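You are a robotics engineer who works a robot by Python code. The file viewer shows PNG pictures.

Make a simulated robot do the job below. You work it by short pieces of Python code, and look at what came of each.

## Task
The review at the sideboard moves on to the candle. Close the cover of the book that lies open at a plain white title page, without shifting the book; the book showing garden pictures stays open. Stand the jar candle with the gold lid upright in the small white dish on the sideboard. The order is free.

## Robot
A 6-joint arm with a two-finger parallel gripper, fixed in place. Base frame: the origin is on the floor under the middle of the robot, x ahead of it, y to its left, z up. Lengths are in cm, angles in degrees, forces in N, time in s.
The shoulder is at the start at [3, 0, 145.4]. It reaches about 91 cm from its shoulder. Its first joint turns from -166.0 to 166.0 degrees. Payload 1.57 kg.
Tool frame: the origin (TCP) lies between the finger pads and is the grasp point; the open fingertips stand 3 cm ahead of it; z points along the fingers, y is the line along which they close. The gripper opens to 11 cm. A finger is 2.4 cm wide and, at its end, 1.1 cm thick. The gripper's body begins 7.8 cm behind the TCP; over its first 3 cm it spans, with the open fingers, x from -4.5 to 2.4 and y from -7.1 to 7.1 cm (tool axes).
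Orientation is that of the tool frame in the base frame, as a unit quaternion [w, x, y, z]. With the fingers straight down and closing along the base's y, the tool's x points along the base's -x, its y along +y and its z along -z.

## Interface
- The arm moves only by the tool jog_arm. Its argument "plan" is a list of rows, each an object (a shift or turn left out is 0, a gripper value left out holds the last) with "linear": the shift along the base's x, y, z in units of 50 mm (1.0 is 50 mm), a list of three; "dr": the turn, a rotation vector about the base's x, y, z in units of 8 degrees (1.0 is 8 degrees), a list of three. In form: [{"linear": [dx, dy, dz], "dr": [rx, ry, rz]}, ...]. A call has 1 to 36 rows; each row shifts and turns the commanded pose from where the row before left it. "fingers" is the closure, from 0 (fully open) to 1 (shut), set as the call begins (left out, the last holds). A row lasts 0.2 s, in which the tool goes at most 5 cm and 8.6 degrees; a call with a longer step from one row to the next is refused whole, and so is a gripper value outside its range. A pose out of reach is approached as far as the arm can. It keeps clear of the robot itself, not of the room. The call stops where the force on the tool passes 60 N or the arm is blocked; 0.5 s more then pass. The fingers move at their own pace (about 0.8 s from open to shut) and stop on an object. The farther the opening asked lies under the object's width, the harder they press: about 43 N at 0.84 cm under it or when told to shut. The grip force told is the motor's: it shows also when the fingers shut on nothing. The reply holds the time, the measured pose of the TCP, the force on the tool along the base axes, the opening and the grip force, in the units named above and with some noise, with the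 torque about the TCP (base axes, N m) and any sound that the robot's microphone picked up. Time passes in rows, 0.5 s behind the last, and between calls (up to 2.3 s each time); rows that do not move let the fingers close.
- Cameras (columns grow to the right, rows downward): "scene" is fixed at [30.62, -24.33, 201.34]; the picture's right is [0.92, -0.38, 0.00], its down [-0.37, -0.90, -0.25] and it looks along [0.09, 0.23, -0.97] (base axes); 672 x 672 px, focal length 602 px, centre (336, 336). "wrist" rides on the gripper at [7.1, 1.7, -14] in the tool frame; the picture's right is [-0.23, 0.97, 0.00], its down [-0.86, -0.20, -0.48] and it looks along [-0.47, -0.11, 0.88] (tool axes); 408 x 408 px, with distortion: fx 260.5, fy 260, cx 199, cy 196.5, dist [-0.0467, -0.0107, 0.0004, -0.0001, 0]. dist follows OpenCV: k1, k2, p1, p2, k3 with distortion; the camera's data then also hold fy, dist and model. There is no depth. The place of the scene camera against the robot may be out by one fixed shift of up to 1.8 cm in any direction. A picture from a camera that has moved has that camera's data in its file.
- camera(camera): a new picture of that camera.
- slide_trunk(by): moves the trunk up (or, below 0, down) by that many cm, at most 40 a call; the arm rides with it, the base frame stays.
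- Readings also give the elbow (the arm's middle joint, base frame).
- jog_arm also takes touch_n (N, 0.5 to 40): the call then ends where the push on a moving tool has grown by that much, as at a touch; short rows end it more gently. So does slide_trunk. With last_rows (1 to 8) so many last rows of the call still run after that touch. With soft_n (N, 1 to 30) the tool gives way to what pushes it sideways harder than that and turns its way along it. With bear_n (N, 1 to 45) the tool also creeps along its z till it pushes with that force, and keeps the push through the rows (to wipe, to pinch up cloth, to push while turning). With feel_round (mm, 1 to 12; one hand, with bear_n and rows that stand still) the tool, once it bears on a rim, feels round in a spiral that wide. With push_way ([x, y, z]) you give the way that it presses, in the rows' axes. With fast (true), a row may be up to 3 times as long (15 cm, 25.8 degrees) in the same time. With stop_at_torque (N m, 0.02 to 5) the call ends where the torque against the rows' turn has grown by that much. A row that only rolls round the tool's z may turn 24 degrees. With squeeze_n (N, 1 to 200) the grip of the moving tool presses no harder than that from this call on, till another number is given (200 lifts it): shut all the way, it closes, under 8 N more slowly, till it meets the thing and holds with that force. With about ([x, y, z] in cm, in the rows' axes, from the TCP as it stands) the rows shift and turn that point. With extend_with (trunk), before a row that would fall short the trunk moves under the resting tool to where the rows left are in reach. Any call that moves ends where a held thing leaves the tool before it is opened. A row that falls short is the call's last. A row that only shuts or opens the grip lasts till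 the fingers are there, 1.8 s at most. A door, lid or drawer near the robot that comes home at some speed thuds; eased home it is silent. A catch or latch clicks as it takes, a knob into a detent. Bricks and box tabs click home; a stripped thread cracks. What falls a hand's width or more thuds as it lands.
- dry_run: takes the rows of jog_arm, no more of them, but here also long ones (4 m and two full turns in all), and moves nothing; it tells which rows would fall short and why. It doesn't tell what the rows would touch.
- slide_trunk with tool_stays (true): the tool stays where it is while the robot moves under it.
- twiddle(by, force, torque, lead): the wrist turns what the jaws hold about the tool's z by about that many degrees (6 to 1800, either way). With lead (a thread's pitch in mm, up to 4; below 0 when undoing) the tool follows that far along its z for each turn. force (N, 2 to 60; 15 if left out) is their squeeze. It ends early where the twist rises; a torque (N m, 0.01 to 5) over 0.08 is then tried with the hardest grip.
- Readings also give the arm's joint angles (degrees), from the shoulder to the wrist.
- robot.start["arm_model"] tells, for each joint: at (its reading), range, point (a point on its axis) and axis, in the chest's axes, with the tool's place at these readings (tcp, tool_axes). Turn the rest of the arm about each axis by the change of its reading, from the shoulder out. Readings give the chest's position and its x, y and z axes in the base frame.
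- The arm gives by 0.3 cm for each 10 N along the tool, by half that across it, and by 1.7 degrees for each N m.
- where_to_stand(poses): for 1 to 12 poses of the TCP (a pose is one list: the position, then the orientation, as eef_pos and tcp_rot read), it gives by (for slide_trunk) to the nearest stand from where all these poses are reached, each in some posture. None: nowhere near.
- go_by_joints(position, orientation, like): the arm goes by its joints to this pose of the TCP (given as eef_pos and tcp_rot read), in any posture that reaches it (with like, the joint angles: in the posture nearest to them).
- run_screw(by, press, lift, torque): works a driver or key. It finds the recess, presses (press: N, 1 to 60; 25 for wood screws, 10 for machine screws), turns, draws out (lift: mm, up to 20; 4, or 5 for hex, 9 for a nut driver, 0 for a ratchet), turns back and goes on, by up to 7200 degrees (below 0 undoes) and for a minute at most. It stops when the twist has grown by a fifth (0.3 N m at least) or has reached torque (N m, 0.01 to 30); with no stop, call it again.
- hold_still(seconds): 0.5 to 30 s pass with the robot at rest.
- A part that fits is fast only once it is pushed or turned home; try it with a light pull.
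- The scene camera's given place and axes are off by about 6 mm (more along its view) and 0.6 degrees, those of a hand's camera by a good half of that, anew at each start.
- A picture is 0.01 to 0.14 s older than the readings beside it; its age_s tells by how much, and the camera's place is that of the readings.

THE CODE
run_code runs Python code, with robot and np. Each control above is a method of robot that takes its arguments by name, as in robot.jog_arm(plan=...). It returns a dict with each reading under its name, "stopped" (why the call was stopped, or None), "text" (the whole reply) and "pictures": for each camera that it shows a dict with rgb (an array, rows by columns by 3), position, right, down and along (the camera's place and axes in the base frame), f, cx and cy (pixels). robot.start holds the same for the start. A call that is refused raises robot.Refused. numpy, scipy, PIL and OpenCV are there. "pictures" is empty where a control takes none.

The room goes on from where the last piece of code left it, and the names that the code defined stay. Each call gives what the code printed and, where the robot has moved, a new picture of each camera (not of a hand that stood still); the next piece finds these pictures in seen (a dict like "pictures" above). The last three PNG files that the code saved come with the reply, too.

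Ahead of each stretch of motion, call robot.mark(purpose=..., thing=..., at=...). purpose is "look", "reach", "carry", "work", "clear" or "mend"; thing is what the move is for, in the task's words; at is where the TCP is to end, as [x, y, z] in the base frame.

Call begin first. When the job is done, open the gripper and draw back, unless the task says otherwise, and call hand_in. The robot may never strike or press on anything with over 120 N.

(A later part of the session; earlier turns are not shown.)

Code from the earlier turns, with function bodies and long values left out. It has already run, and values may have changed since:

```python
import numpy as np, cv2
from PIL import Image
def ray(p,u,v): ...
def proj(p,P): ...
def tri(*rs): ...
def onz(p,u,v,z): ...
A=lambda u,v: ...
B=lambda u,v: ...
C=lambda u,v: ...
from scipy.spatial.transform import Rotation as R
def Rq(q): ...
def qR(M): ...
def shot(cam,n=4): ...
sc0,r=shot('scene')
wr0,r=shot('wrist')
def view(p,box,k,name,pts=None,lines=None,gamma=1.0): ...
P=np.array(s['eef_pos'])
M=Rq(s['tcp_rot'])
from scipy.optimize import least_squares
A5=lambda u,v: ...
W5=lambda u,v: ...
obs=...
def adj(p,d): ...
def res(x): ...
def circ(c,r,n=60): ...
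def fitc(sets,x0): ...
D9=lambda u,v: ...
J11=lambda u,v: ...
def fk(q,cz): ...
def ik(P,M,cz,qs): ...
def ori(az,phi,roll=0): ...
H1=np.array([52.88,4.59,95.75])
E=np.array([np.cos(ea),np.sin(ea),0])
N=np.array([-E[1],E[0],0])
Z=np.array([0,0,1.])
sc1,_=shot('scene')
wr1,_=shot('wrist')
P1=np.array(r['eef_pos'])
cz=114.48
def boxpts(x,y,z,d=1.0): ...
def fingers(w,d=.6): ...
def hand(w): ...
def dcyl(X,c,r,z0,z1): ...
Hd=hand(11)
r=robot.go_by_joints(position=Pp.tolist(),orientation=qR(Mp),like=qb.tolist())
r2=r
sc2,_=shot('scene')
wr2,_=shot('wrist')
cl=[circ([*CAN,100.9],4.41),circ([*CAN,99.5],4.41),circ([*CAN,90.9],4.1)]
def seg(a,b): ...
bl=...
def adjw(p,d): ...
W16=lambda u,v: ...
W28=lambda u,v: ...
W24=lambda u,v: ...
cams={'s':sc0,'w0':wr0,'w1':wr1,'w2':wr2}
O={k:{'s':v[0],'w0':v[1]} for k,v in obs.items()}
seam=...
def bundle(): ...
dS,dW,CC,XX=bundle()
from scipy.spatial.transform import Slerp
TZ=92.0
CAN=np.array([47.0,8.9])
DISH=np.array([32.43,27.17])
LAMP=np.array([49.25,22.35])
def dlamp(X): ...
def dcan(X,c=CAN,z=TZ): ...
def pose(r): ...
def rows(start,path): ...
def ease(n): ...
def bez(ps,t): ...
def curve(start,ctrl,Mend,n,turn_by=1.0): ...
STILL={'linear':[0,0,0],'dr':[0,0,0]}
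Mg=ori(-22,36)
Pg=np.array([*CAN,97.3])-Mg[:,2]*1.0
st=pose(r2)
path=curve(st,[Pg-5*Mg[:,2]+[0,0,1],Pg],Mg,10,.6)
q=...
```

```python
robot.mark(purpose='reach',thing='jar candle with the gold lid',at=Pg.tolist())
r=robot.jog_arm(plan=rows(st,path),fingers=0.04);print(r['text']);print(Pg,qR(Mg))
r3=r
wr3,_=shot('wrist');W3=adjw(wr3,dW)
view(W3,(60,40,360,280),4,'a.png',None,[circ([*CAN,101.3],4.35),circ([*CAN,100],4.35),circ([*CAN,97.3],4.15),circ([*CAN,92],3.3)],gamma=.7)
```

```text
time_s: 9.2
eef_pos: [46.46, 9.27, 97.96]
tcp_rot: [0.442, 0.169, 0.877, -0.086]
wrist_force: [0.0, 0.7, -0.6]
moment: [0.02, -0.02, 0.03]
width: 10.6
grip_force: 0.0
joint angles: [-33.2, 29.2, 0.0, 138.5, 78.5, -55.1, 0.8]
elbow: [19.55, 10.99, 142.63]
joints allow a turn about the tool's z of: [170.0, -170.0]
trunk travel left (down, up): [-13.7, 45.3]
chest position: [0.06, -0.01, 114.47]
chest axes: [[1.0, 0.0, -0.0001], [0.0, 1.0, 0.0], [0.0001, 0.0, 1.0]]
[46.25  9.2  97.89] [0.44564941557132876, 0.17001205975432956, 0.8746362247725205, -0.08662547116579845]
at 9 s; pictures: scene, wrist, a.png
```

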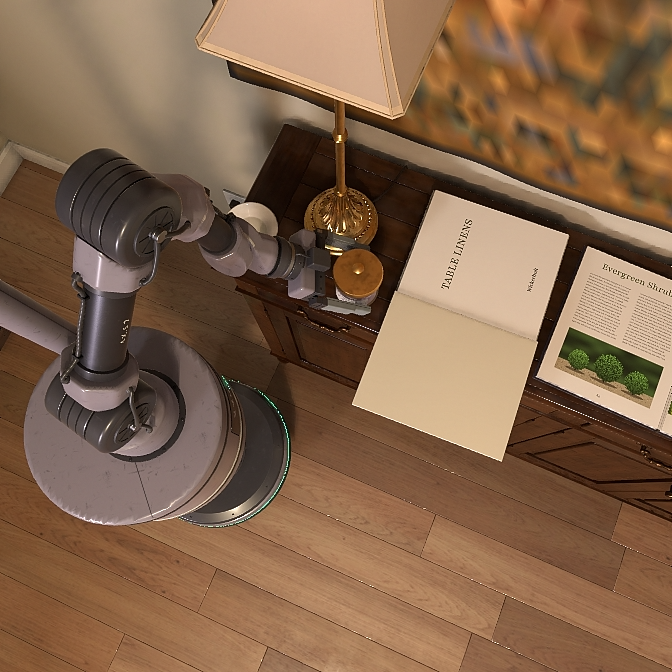

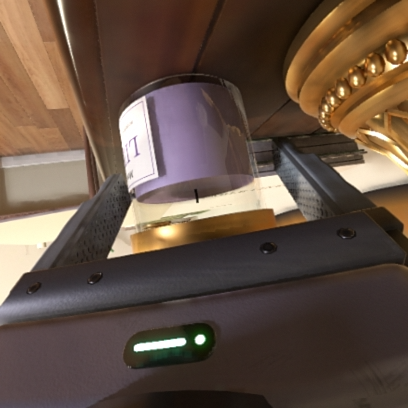

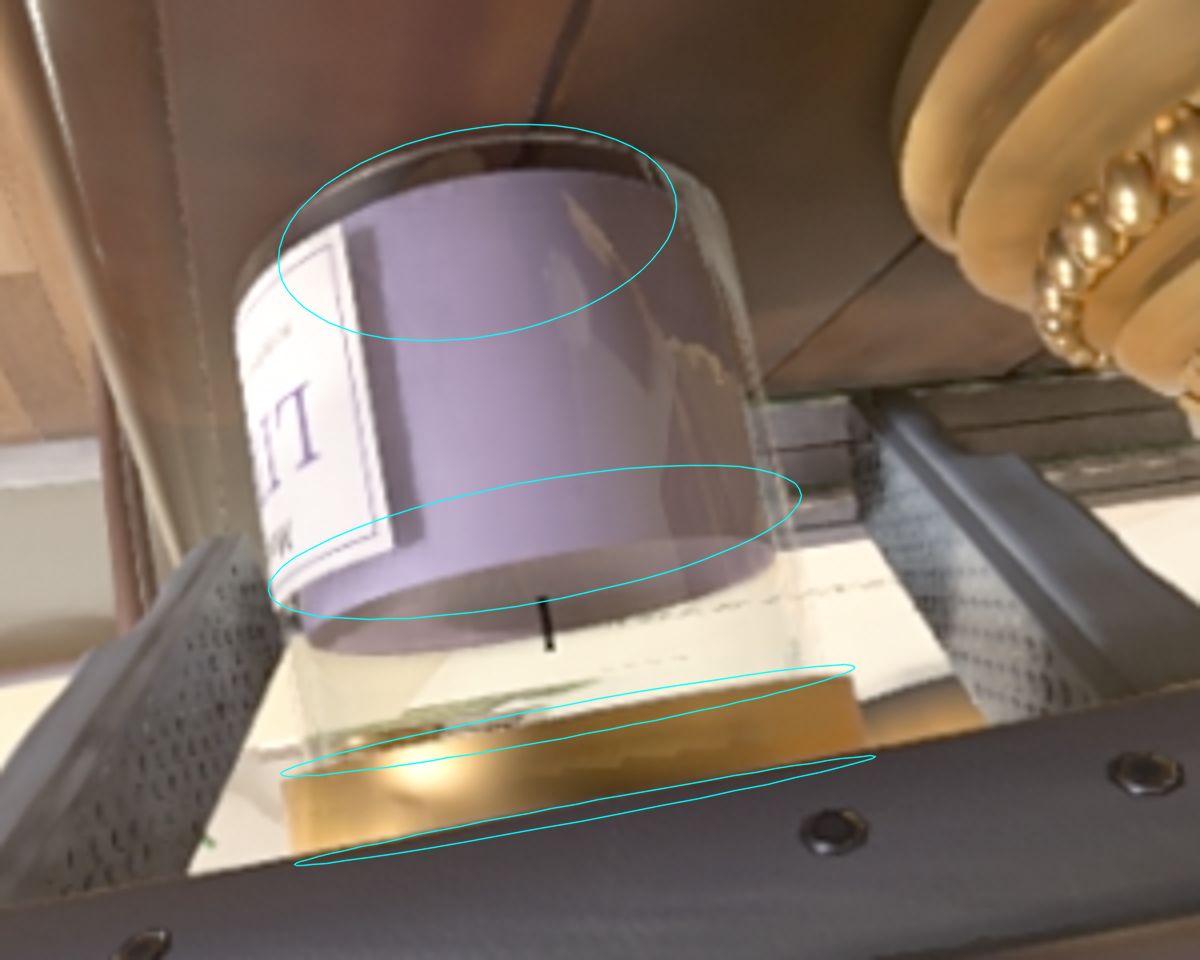

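```python
robot.mark(purpose='reach',thing='jar candle with the gold lid',at=Pg.tolist())
r=robot.jog_arm(plan=[STILL],fingers=1.0,squeeze_n=32);print(r['text']);r4=r
wr4,_=shot('wrist');W4=adjw(wr4,dW)
view(W4,(60,40,360,280),4,'a.png',None,[circ([*CAN,101.3],4.35),circ([*CAN,100],4.35),circ([*CAN,97.3],4.15),circ([*CAN,92],3.3)],gamma=.7)
```

```text
time_s: 10.8
eef_pos: [46.42, 9.29, 97.94]
tcp_rot: [0.443, 0.169, 0.877, -0.085]
wrist_force: [-0.1, 0.7, 0.0]
mean force: [-0.37, 0.05, 0.16]
moment: [0.0, -0.05, 0.02]
width: 8.01
grip_force: 28.7
joint angles: [-33.2, 29.3, 0.0, 138.6, 78.4, -55.3, 1.1]
elbow: [19.55, 10.99, 142.63]
joints allow a turn about the tool's z of: [170.0, -170.0]
trunk travel left (down, up): [-13.7, 45.3]
chest position: [0.05, 0.0, 114.47]
chest axes: [[1.0, 0.0, 0.0], [0.0, 1.0, -0.0001], [0.0, 0.0001, 1.0]]
heard: pop
at 11 s; pictures: scene, wrist, a.png
```

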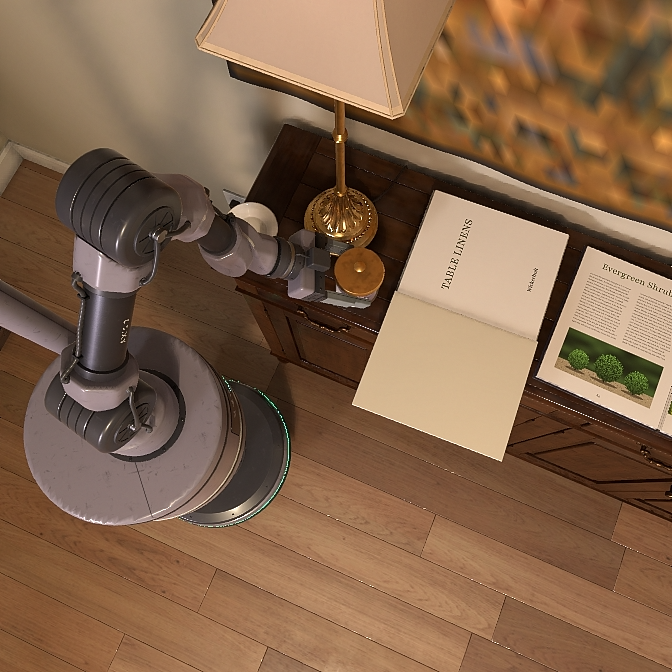

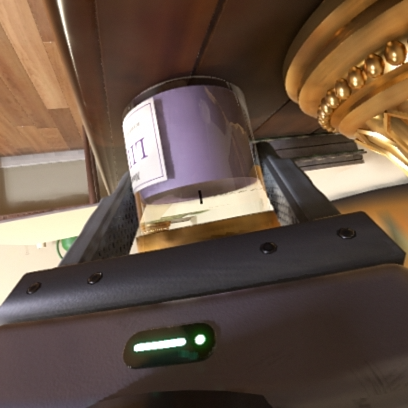

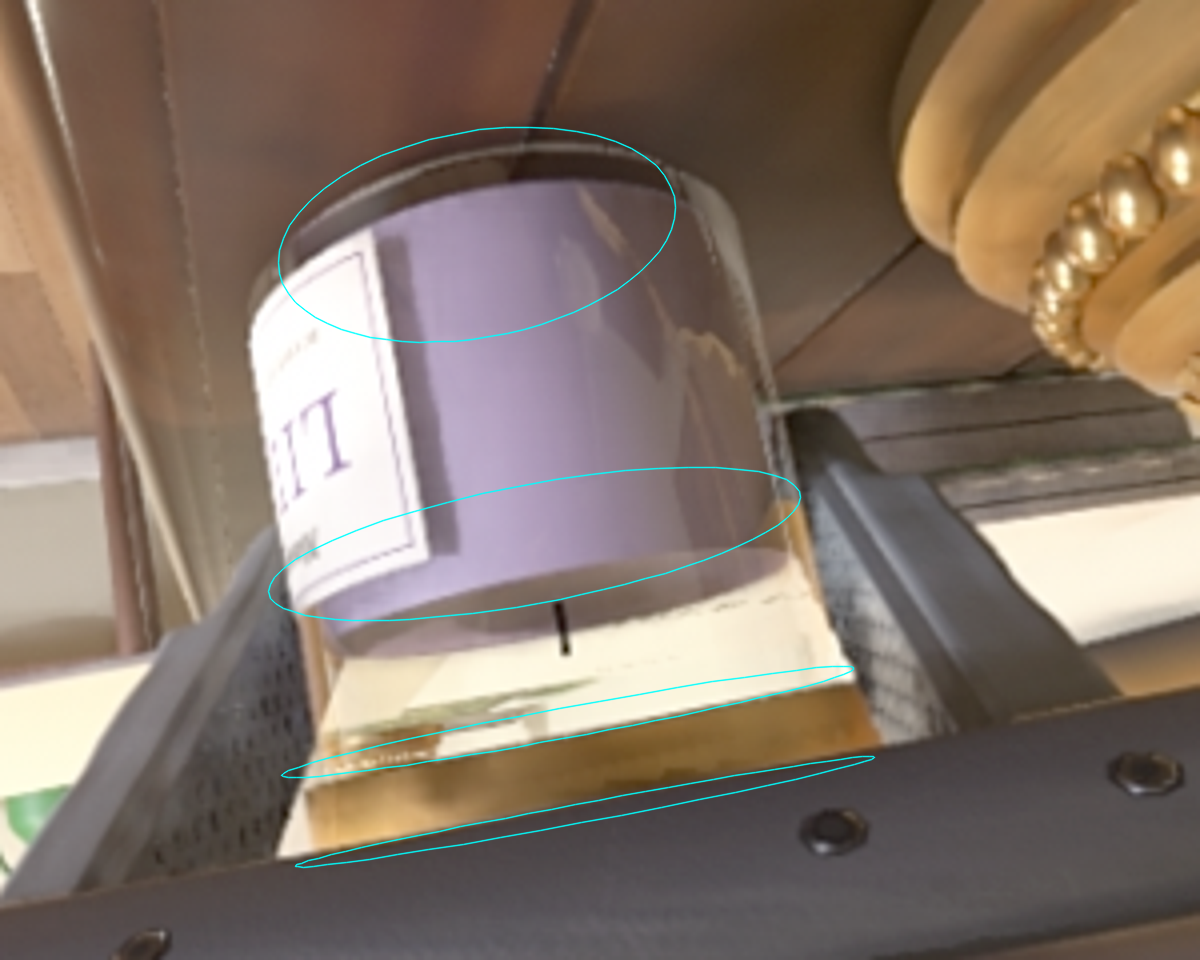

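```python
sc4,_=shot('scene')
def level(p,c,half=6.5,zr=(91,103.5),k=60,az=None):
    d=np.array([*c,0])-p['position'];d[2]=0;d/=np.linalg.norm(d);l=np.array([d[1],-d[0],0])
    us=np.arange(-half,half,1/k);zs=np.arange(zr[1],zr[0],-1/k)
    U,Zz=np.meshgrid(us,zs);X=np.array([*c,0])+U[...,None]*l+Zz[...,None]*Z
    uv=proj(p,X.reshape(-1,3)).reshape(*U.shape,2).astype(np.float32)-.5
    return cv2.remap(p['rgb'],uv[...,0],uv[...,1],cv2.INTER_CUBIC)
Image.fromarray(np.hstack([level(W3,CAN),level(W4,CAN)])).save('a.png')
Image.fromarray(np.hstack([np.array(Image.fromarray(p['rgb']).crop((315,235,395,320)).resize((800,850),Image.BICUBIC)) for p in(sc2,sc4)])).save('b.png')
print(W3['position'],W4['position'])
```

```text
[ 32.84  16.55 100.84] [ 32.8   16.56 100.8 ]
at 11 s; pictures: a.png, b.png
```

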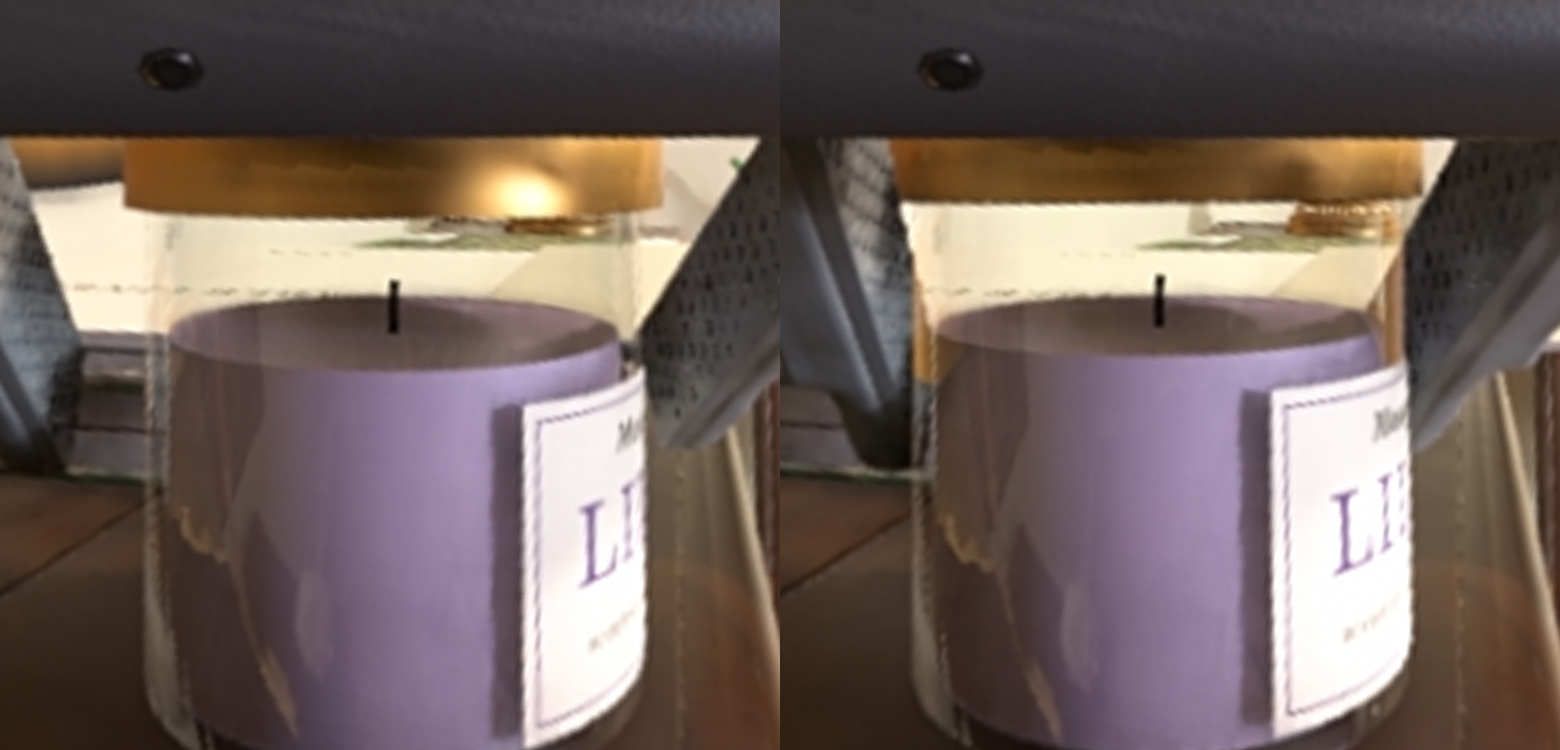

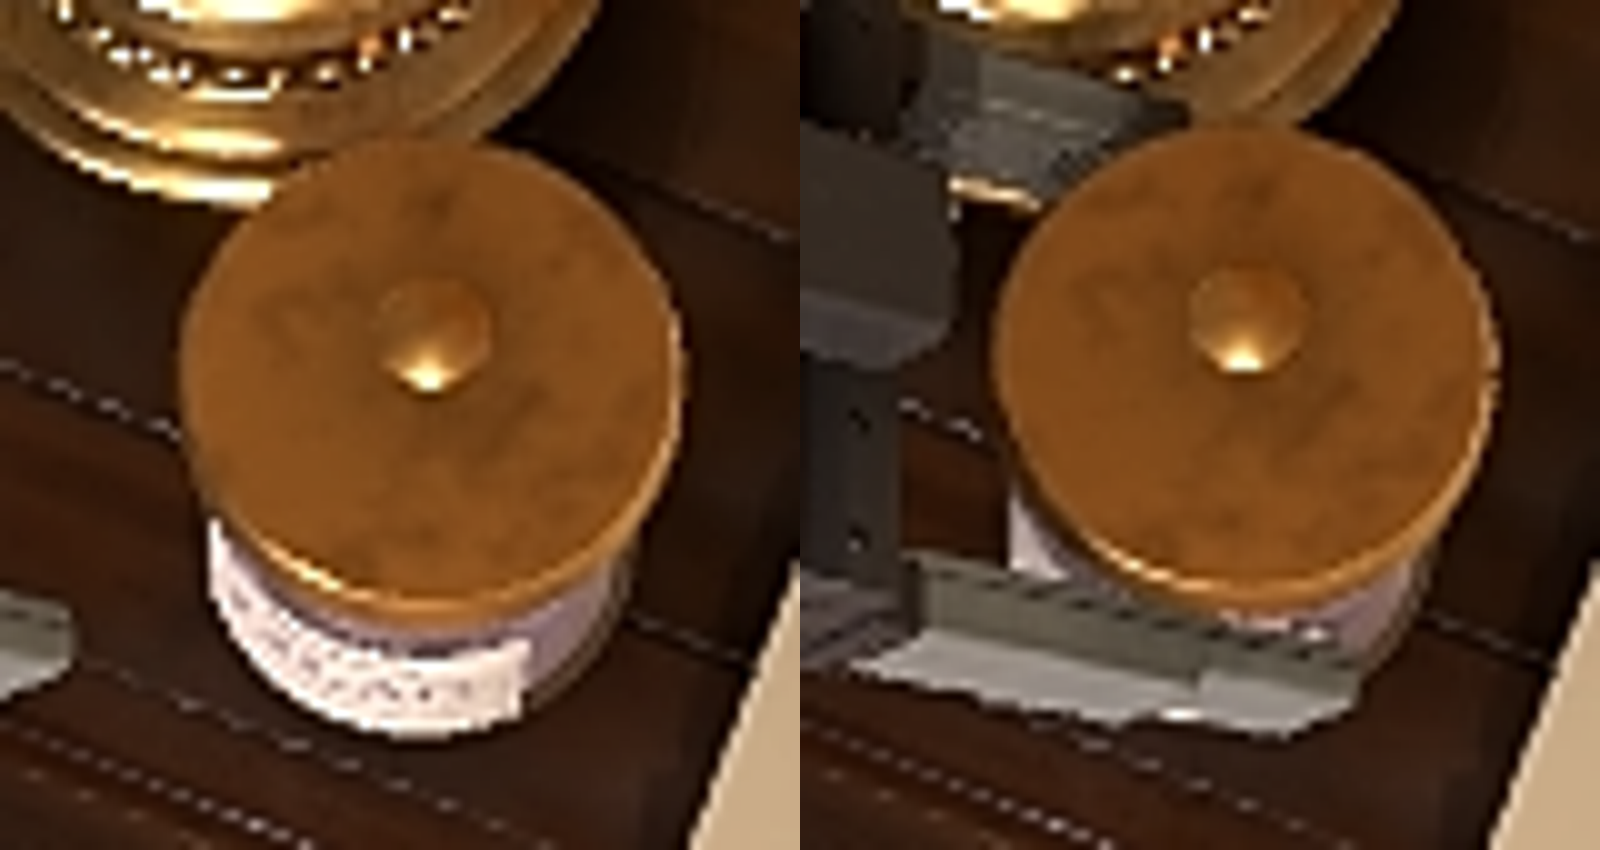

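```python
def ortho(p,c,z,half=5,k=40):
    us=np.arange(-half,half,1/k);U,V=np.meshgrid(us,-us);X=np.stack([c[0]+U,c[1]+V,0*U+z],-1)
    uv=proj(p,X.reshape(-1,3)).reshape(*U.shape,2).astype(np.float32)-.5
    return cv2.remap(p['rgb'].astype(np.float32),uv[...,0],uv[...,1],cv2.INTER_CUBIC),U,V
sc4,_=shot('scene',10)
ref=dict(sc0);ref['rgb']=np.mean([sc0['rgb'],sc1['rgb'],sc2['rgb']],0)
res_=[]
for p in(ref,sc4):
    p=adj(p,dS);im,U,V=ortho(p,CAN,101.3)
    m=(im[...,0]>85)&(im[...,2]<0.33*im[...,0])&(np.hypot(U,V)<4.9)
    res_.append(im)
def polar(im,c):
    t=np.radians(np.arange(0,360,.5));rr=np.arange(1.7,3.6,.05)
    x=(c[0]+rr[:,None]*np.cos(t)+5)*40;y=(5-(c[1]+rr[:,None]*np.sin(t)))*40
    g=cv2.remap(im[...,0],x.astype(np.float32),y.astype(np.float32),cv2.INTER_LINEAR);return (g-g.mean())/g.std()
a=polar(res_[0],(0,0));best=[]
for dx in np.arange(0,.7,.03):
    for dy in np.arange(-.2,.5,.03):
        b=polar(res_[1],(dx,dy))
        for k in range(-14,15): best.append(((a*np.roll(b,-k,1)).mean(),dx,dy,k/2))
print(np.array(sorted(best)[-6:]))
Image.fromarray(np.clip((np.hstack(res_)[...,0]-100)*5,0,255).astype(np.uint8)).resize((1600,800)).save('a.png')
```

```text
[[ 0.96  0.3   0.13 -3.  ]
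 [ 0.96  0.3   0.13 -2.5 ]
 [ 0.96  0.27  0.16 -2.5 ]
 [ 0.96  0.27  0.16 -3.  ]
 [ 0.96  0.3   0.16 -3.  ]
 [ 0.96  0.3   0.16 -2.5 ]]
at 11 s; pictures: a.png
```

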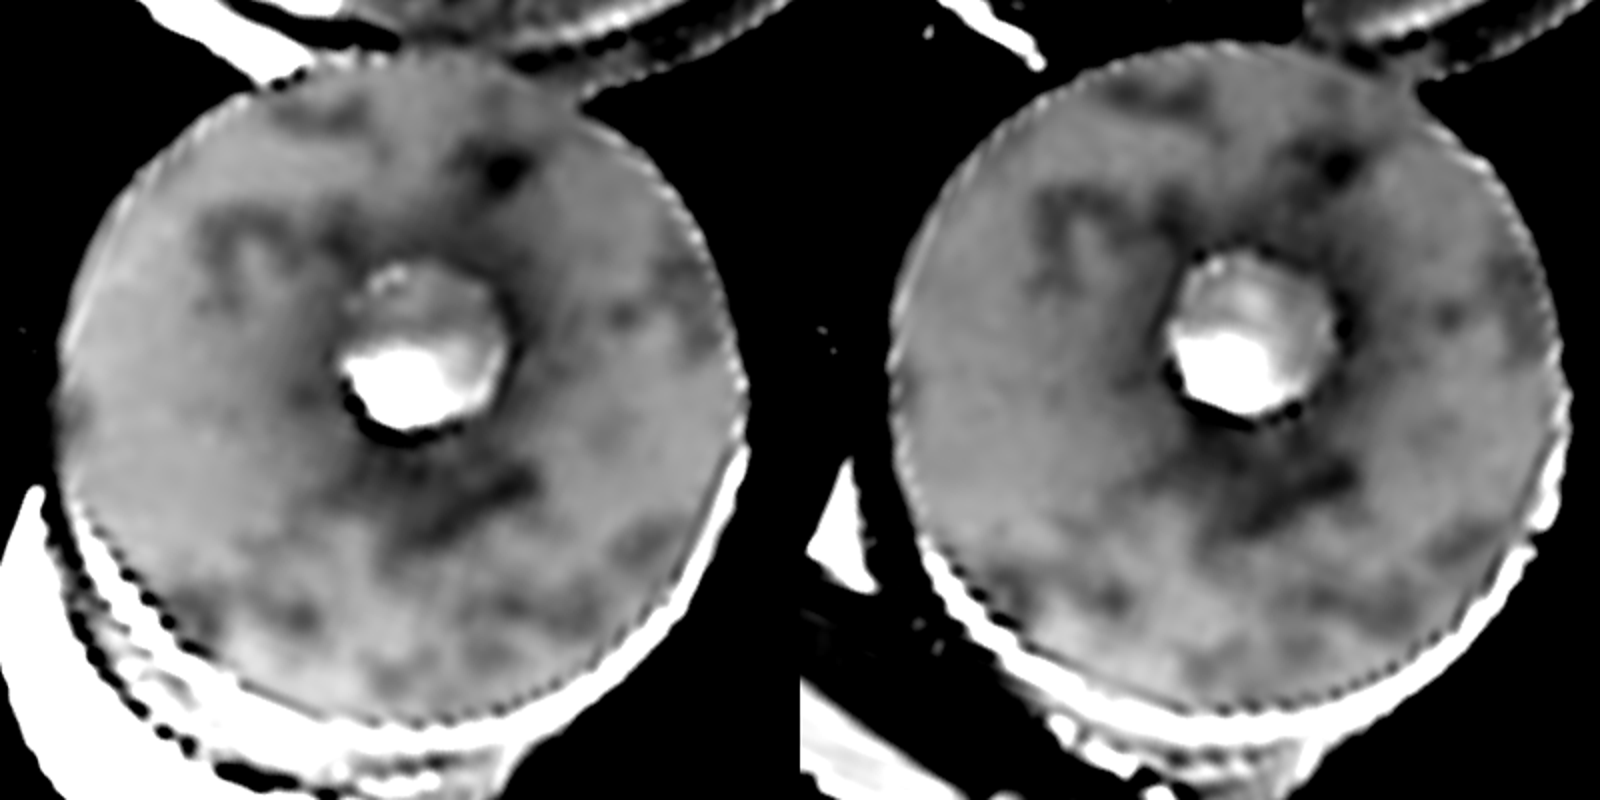

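```python
st=pose(r4);off=np.array([0.68,-0.19,-5.9])
Pe=np.array([*DISH,95.6])-off
path=curve(st,[st[0]+[0,0,6],st[0]+[-6,1,5.5],Pe+[1,-7,2],Pe+[0,0,2],Pe],st[1],20)
H8=hand(8.1);q=np.array(r4['joint angles']);ok=True
for p,m in path:
    X=p+H8@m.T;q,c=ik(p,m,cz,q);J=np.vstack([circ(p+off+[0,0,h],4.4) for h in(0,3,6,9)])
    print(p,round(dlamp(X),2),round(dlamp(J),2),round(dcyl(J,DISH,5.5,92,94.6),1),round(dcyl(X,np.zeros(2),18.5,60,99),1),q)
    ok&=dlamp(X)>1.5 and q[3]<146
d=robot.dry_run(plan=rows(st,path))['text'];print(d)
if ok and 'every row' in d:
    robot.mark(purpose='carry',thing='jar candle with the gold lid',at=Pe.tolist())
    r=robot.jog_arm(plan=rows(st,path));print(r['text']);r5=r
    wr5,_=shot('wrist');W5_=adjw(wr5,dW);sc5,_=shot('scene');S5=adj(sc5,dS)
    b=pose(r)[0]+off
    L=[circ([*DISH,94.5],5.45),circ([*DISH,92.5],3.1),circ(b,3.3),circ(b+[.2,-.05,9.3],4.35)]
    view(W5_,(60,0,360,280),4,'a.png',None,L,gamma=.8)
    view(S5,(195,150,315,270),8,'b.png',None,L,gamma=.8)
```

```text
[46.4   9.29 98.46] 2.31 1.82 13.4 13.9 [-33.24  28.38   0.   138.68  78.89 -54.86   0.08]
[46.3   9.32 99.19] 2.59 1.82 13.3 14.0 [-33.39  26.92   0.   138.88  79.94 -54.26  -1.69]
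[ 46.03   9.4  100.02] 3.1 1.83 13.0 14.0 [-33.8   25.19   0.   139.24  81.42 -53.73  -3.64]
[ 45.53   9.6  100.85] 3.72 2.11 12.6 13.9 [-34.65  23.35   0.   139.81  83.37 -53.43  -5.49]
[ 44.75   9.98 101.6 ] 3.72 2.18 11.9 13.8 [-36.14  21.57   0.   140.55  85.92 -53.51  -7.04]
[ 43.68  10.63 102.22] 3.67 2.28 10.8 13.5 [-38.45  19.97   0.   141.37  89.2  -54.07  -8.21]
[ 42.33  11.6  102.69] 3.67 2.41 9.4 13.3 [-41.67  18.69   0.   142.06  93.32 -55.12  -9.01]
[ 40.8   12.91 103.02] 3.79 2.56 7.6 13.2 [-45.76  17.86   0.   142.39  98.26 -56.64  -9.5 ]
[ 39.15  14.56 103.22] 4.13 2.72 5.6 13.2 [-50.47  17.6    0.   142.1  103.83 -58.52  -9.81]
[ 37.52  16.45 103.31] 4.8 2.94 3.7 13.3 [-55.38  17.94   0.   141.08 109.61 -60.6  -10.03]
[ 36.01  18.48 103.33] 5.86 3.29 2.8 13.1 [-60.02  18.81   0.   139.32 115.13 -62.74 -10.25]
[ 34.69  20.52 103.27] 7.08 3.83 2.8 13.1 [-64.01  20.08   0.   137.04 119.98 -64.77 -10.5 ]
[ 33.64  22.42 103.15] 8.23 4.5 2.7 13.3 [-67.18  21.56   0.   134.53 123.93 -66.55 -10.77]
[ 32.86  24.06 102.98] 9.17 5.17 2.5 13.7 [-69.51  23.07   0.   132.1  126.9  -68.   -11.  ]
[ 32.33  25.37 102.76] 9.83 5.73 2.3 14.0 [-71.09  24.48   0.   130.03 128.93 -69.04 -11.15]
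[ 32.01  26.31 102.49] 10.23 6.11 2.0 14.3 [-72.07  25.68   0.   128.46 130.15 -69.68 -11.17]
[ 31.85  26.9  102.2 ] 10.4 6.25 1.7 14.4 [-72.62  26.63   0.   127.44 130.72 -69.99 -11.04]
[ 31.78  27.22 101.92] 10.4 6.28 1.4 14.5 [-72.88  27.34   0.   126.9  130.86 -70.04 -10.79]
[ 31.75  27.34 101.67] 10.32 6.25 1.2 14.4 [-72.97  27.83   0.   126.69 130.75 -69.96 -10.49]
[ 31.75  27.36 101.5 ] 10.24 6.2 1.0 14.4 [-72.98  28.12   0.   126.67 130.58 -69.85 -10.25]
every row is in reach
time_s: 15.1
eef_pos: [31.85, 27.35, 101.4]
tcp_rot: [0.442, 0.171, 0.876, -0.087]
wrist_force: [0.6, 0.1, -4.3]
moment: [0.03, 0.02, 0.01]
width: 8.0
grip_force: 28.4
joint angles: [-72.9, 28.0, 0.0, 126.7, 130.8, -69.9, -10.4]
elbow: [8.62, 18.29, 142.88]
joints allow a turn about the tool's z of: [180.0, -160.0]
trunk travel left (down, up): [-13.7, 45.3]
chest position: [0.07, 0.01, 114.47]
chest axes: [[1.0, 0.0, -0.0002], [0.0, 1.0, -0.0002], [0.0002, 0.0002, 1.0]]
at 15 s; pictures: scene, wrist, a.png, b.png
```

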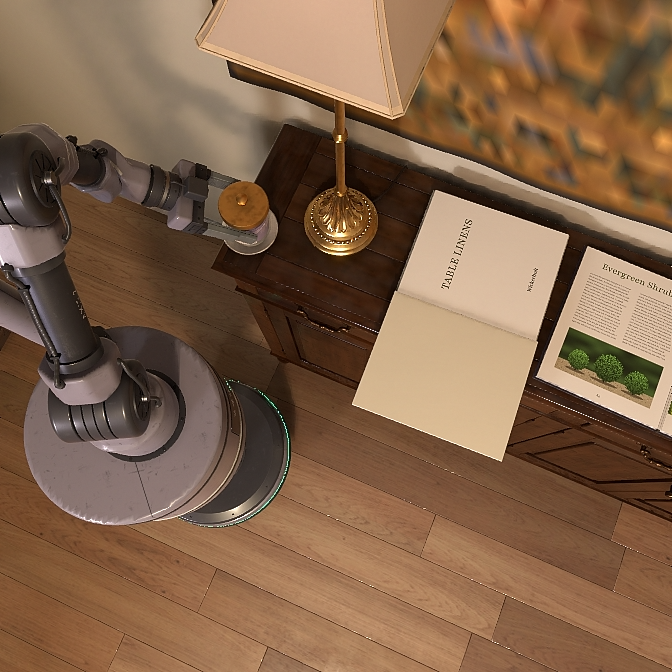

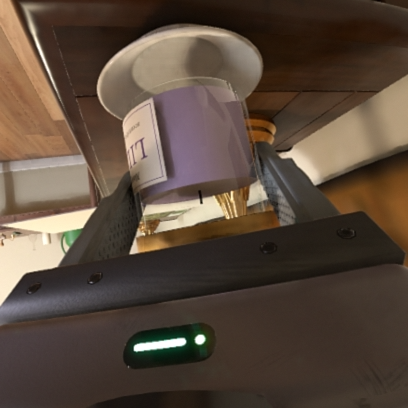

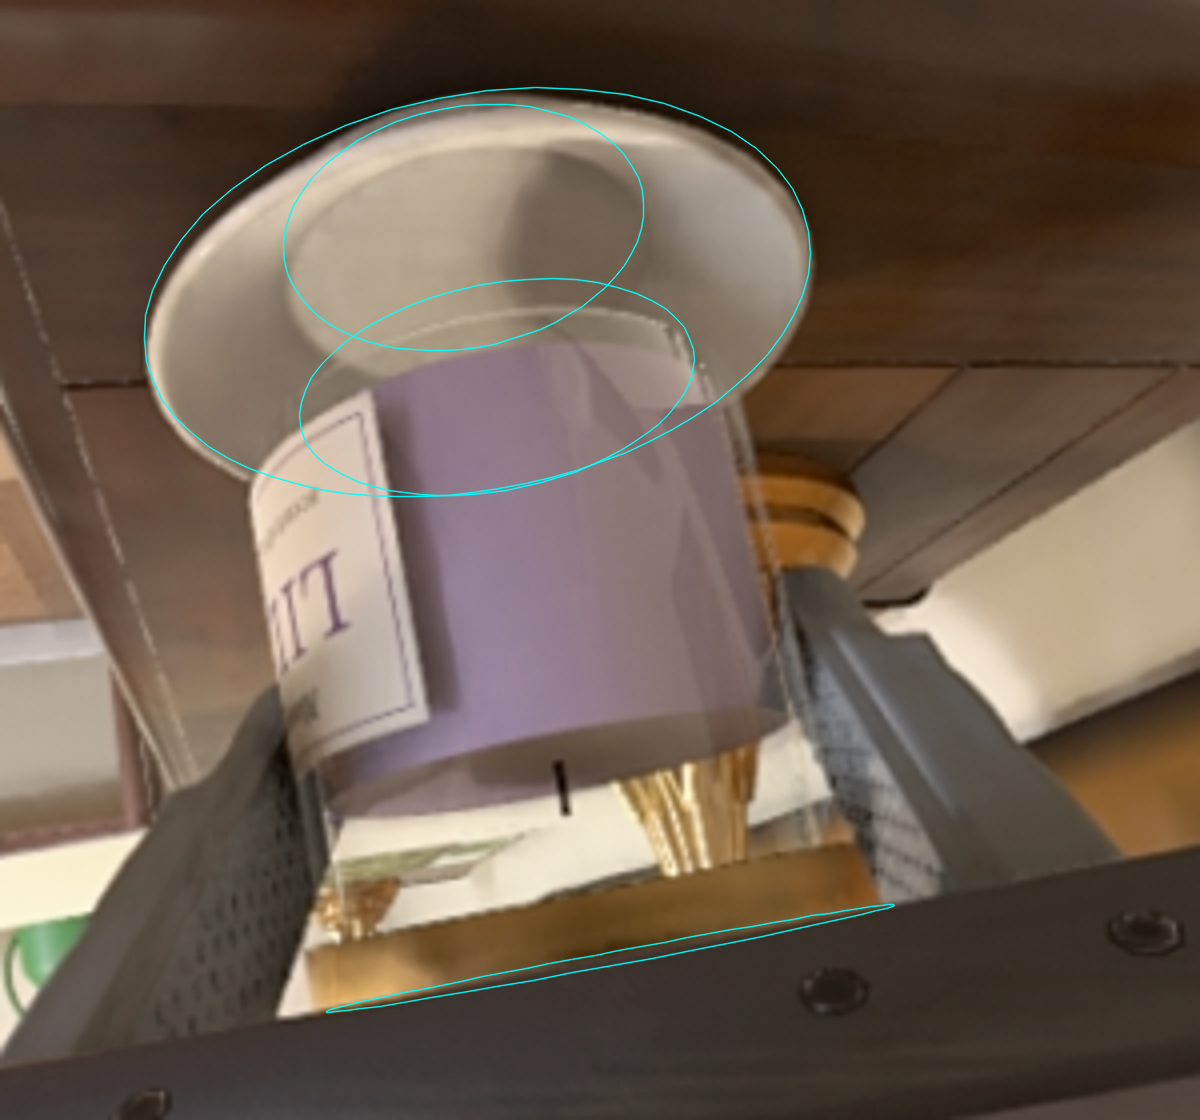

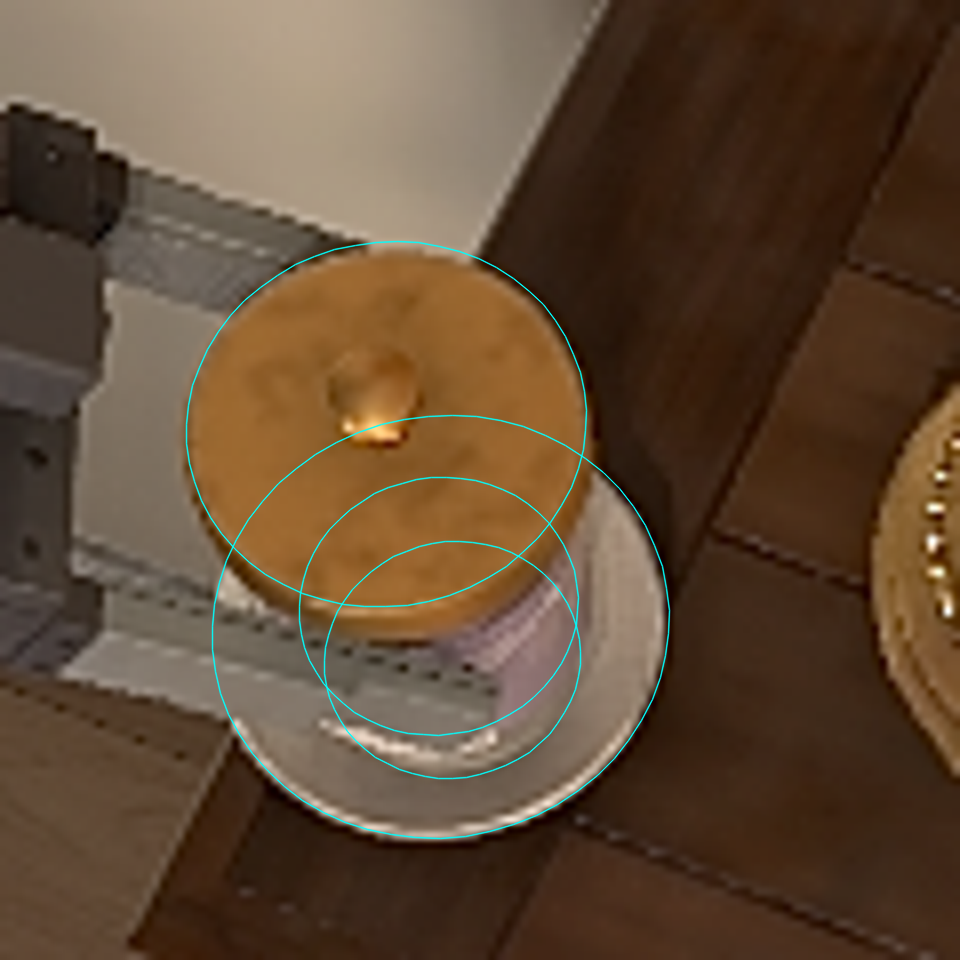

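```python
V=lambda u,v:(60+u/4,v/4)
rimsets=[(CC['s'],[D9(*a) for a in[(730,377),(973,600),(715,856),(900,443),(893,783),(530,782),(590,420)]]),(CC['w1'],[W16(*a) for a in[(790,343),(1044,600),(600,392),(420,600),(950,400),(960,820),(850,915),(490,485)]]),(W5_,[V(*a) for a in[(147,350),(812,262),(200,235),(300,157),(700,135),(775,190),(780,360),(195,445),(240,476)]])]
print('rim',fitc(rimsets,[32.6,27.6,93,5.5]))
print('floor',fitc([(CC['s'],[D9(*a) for a in[(735,511),(873,640),(728,779),(632,735),(832,735),(835,550)]]),(W5_,[V(*a) for a in[(287,290),(330,212),(400,168),(600,162),(320,352)]])],[32.6,27.6,92,3]))
print('J1',tri(ray(W5_,*V(62,384)),ray(CC['s'],*O['J1']['s']),ray(CC['w1'],*O['J1']['w1'])))
print('J4',tri(ray(W5_,*V(960,366)),ray(CC['s'],*A5(527,364))))
# jar pose from rings (wax bottom, wax top) and silhouette: first at rest (W3), then in hand
V3=lambda u,v:(60+u/4,40+v/4)
print('waxtop rest',fitc([(W3,[V3(*a) for a in[(307,632),(400,582),(500,558),(600,542),(700,535),(775,553),(700,594),(600,624),(450,652),(370,656)]]),(CC['w2'],[W28(*a) for a in[(205,655),(280,565),(400,510),(540,486),(660,497)]])],[47,9,98,3.7]))
print('waxbot rest',fitc([(W3,[V3(*a) for a in[(360,214),(440,182),(530,168),(620,175),(690,205)]]),(CC['w2'],[W28(*a) for a in[(340,172),(420,149),(500,146)]])],[47,9,93,3.7]))
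Image.fromarray(np.hstack([level(W3,CAN,zr=(88,102)),level(W5_,DISH,zr=(91.46,105.46))])).save('a.png')
```

```text
rim (array([32.42, 27.07, 94.69,  5.43]), np.float64(0.2785800012963451))
floor (array([32.47, 27.07, 93.15,  3.07]), np.float64(0.16508631792899786))
J1 (array([30.37, 19.04, 92.23]), [0.01, 0.01, 0.01])
J4 (array([45.06, 33.66, 92.25]), [0.02, 0.02])
waxtop rest (array([46.97,  8.74, 98.05,  3.7 ]), np.float64(0.21851894855672827))
waxbot rest (array([46.48,  9.28, 93.21,  3.44]), np.float64(0.024786065688533476))
at 15 s; pictures: a.png
```

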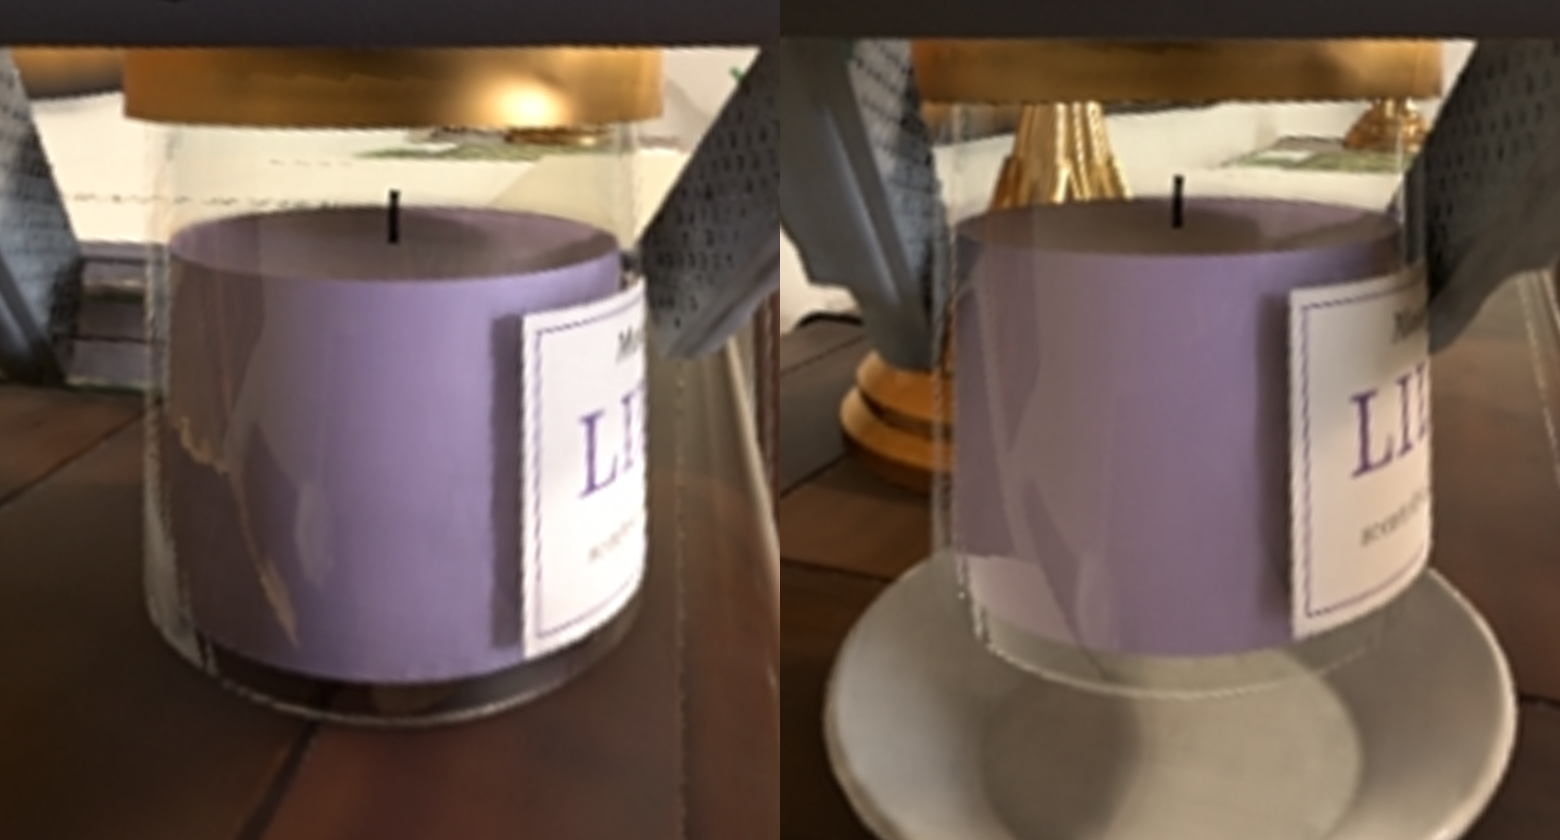

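```python
TZ=92.24;DISH=np.array([32.44,27.12])
st=pose(r5);yv=st[1][:,1];Q=R.from_rotvec(-yv*np.radians(1.6)).as_matrix()
print((Q@st[1])[:,2],st[1][:,2])
b=st[0]+off;Pl=b+Q@(st[0]-b)+[-0.02,0.08,0]
sl=Slerp([0,1],R.from_matrix([st[1],Q@st[1]]))
path=[(st[0]+(Pl-st[0])*t-Z*d,sl(t).as_matrix()) for t,d in[(.33,.35),(.67,.85),(1,1.3)]]+[(Pl-Z*d,Q@st[1]) for d in [1.6]+list(np.arange(1.8,3.5,.13))]
robot.mark(purpose='carry',thing='jar candle with the gold lid',at=(Pl-2.3*Z).tolist())
r=robot.jog_arm(plan=rows(st,path),touch_n=3.5);print(r['text']);r6=r
wr6,_=shot('wrist');W6=adjw(wr6,dW);sc6,_=shot('scene');S6=adj(sc6,dS)
Image.fromarray(level(W6,DISH,half=8,zr=(87,104))).save('a.png')
view(S6,(195,160,315,280),8,'b.png',None,[circ([*DISH,94.6],5.45),circ([*DISH,101.3+pose(r)[0][2]-97.9],4.35)],gamma=.8)
```

```text
[ 0.76 -0.31 -0.57] [ 0.74 -0.3  -0.59]
time_s: 17.8
eef_pos: [31.52, 27.49, 99.2]
tcp_rot: [0.455, 0.169, 0.87, -0.089]
wrist_force: [-0.3, -0.1, -3.7]
moment: [-0.01, 0.04, 0.03]
width: 8.0
grip_force: 28.3
joint angles: [-74.0, 32.7, 0.0, 126.3, 128.8, -70.6, -4.9]
elbow: [8.76, 20.96, 140.92]
joints allow a turn about the tool's z of: [170.0, -160.0]
trunk travel left (down, up): [-13.7, 45.3]
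chest position: [0.06, 0.01, 114.47]
chest axes: [[1.0, 0.0, -0.0001], [0.0, 1.0, -0.0002], [0.0001, 0.0002, 1.0]]
stopped in row 11: the force on the tool changed by as much as was asked; the commanded pose now lies on the row's line, as far along as the tool got
at 18 s; pictures: scene, wrist, a.png, b.png
```

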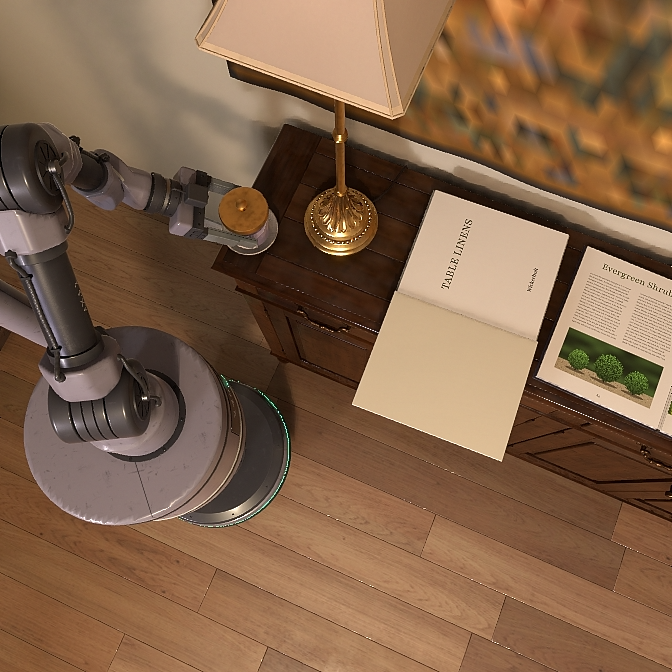

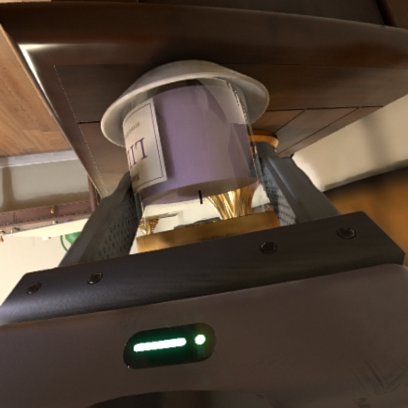

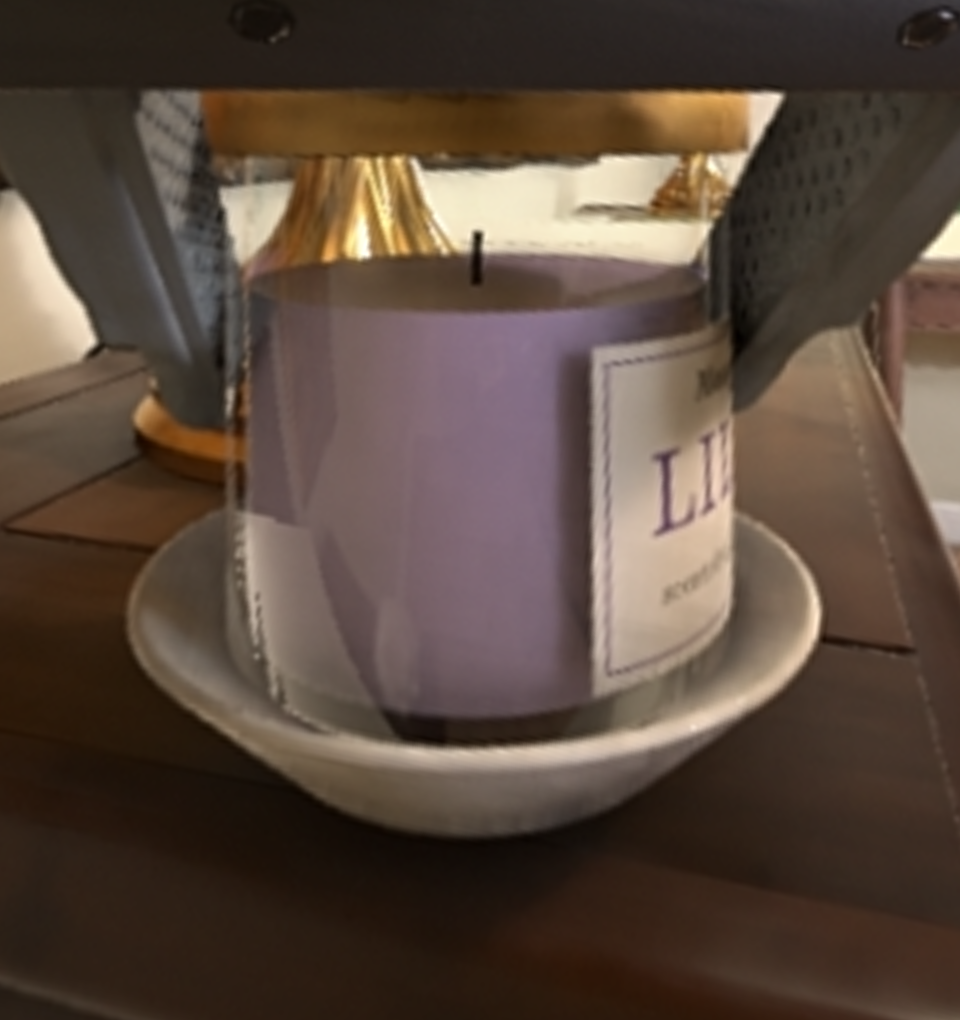

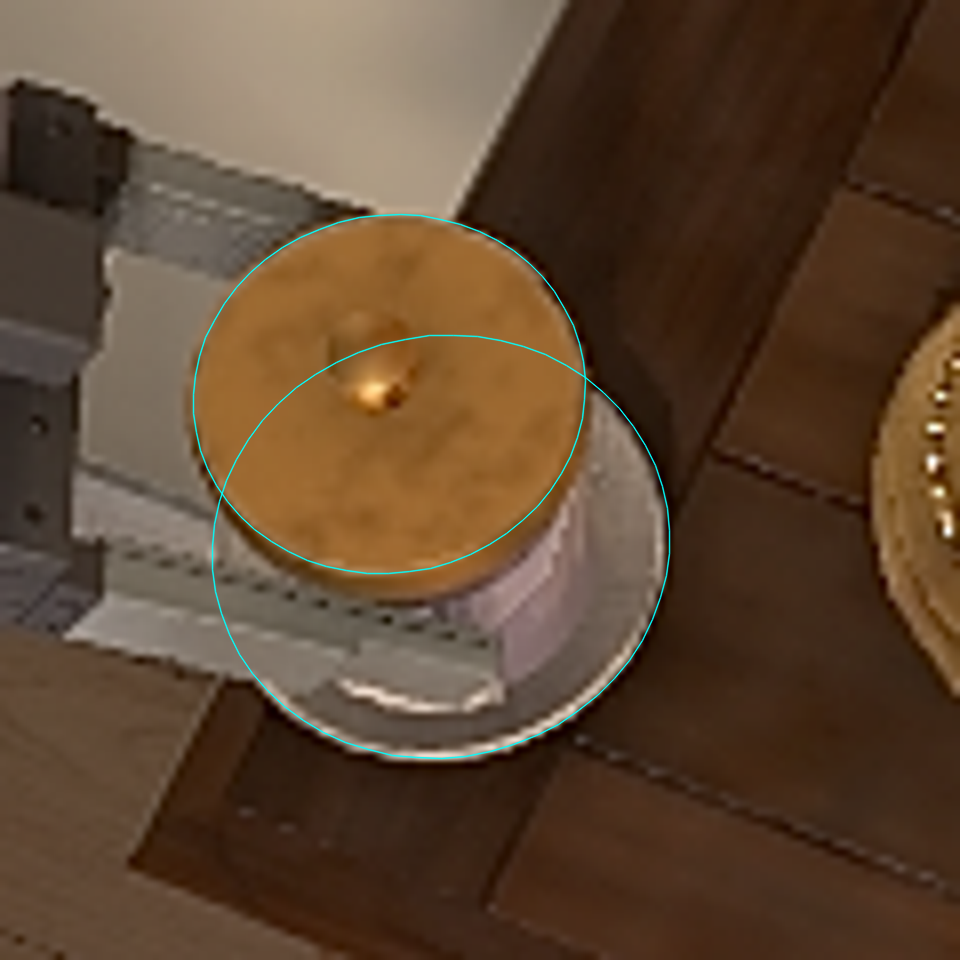

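```python
r=robot.jog_arm(plan=[{'linear':[0,0,-0.12/5]},STILL,STILL]);print(r['text'])
if r['mean force'][2]>-2.2:
    robot.mark(purpose='clear',thing='jar candle with the gold lid',at=list(map(float,r['eef_pos'])))
    r=robot.jog_arm(plan=[STILL],fingers=0.0);print(r['text'])
r7=r
wr7,_=shot('wrist');W7=adjw(wr7,dW);sc7,_=shot('scene');S7=adj(sc7,dS)
Image.fromarray(np.hstack([level(W3,CAN,zr=(88,102)),level(W7,DISH,zr=(89.2,103.2))])).save('a.png')
view(S7,(195,160,315,280),8,'b.png',None,[circ([*DISH,94.6],5.45),circ([*DISH,102.5],4.35)],gamma=.8)
```

```text
time_s: 18.4
eef_pos: [31.49, 27.49, 99.17]
tcp_rot: [0.457, 0.168, 0.869, -0.089]
wrist_force: [-0.1, 1.8, -0.6]
mean force: [-0.37, 0.78, -1.52]
moment: [0.04, -0.09, 0.03]
width: 8.0
grip_force: 28.1
joint angles: [-74.1, 32.8, 0.0, 126.4, 128.6, -70.7, -4.5]
elbow: [8.76, 20.96, 140.92]
joints allow a turn about the tool's z of: [170.0, -160.0]
trunk travel left (down, up): [-13.7, 45.3]
chest position: [0.05, 0.01, 114.47]
chest axes: [[1.0, 0.0, 0.0], [0.0, 1.0, -0.0002], [0.0, 0.0002, 1.0]]
time_s: 19.6
eef_pos: [31.51, 27.5, 99.18]
tcp_rot: [0.455, 0.169, 0.87, -0.089]
wrist_force: [0.2, -0.7, 0.8]
mean force: [-0.15, 0.21, -0.98]
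moment: [0.01, 0.01, -0.01]
width: 11.01
grip_force: 0.1
joint angles: [-74.0, 32.8, 0.0, 126.2, 128.8, -70.6, -4.9]
elbow: [8.9, 20.65, 141.62]
joints allow a turn about the tool's z of: [170.0, -160.0]
trunk travel left (down, up): [-13.7, 45.3]
chest position: [0.05, -0.01, 114.47]
chest axes: [[1.0, 0.0, 0.0], [0.0, 1.0, 0.0], [0.0, 0.0, 1.0]]
heard: snap
at 20 s; pictures: scene, wrist, a.png, b.png
```

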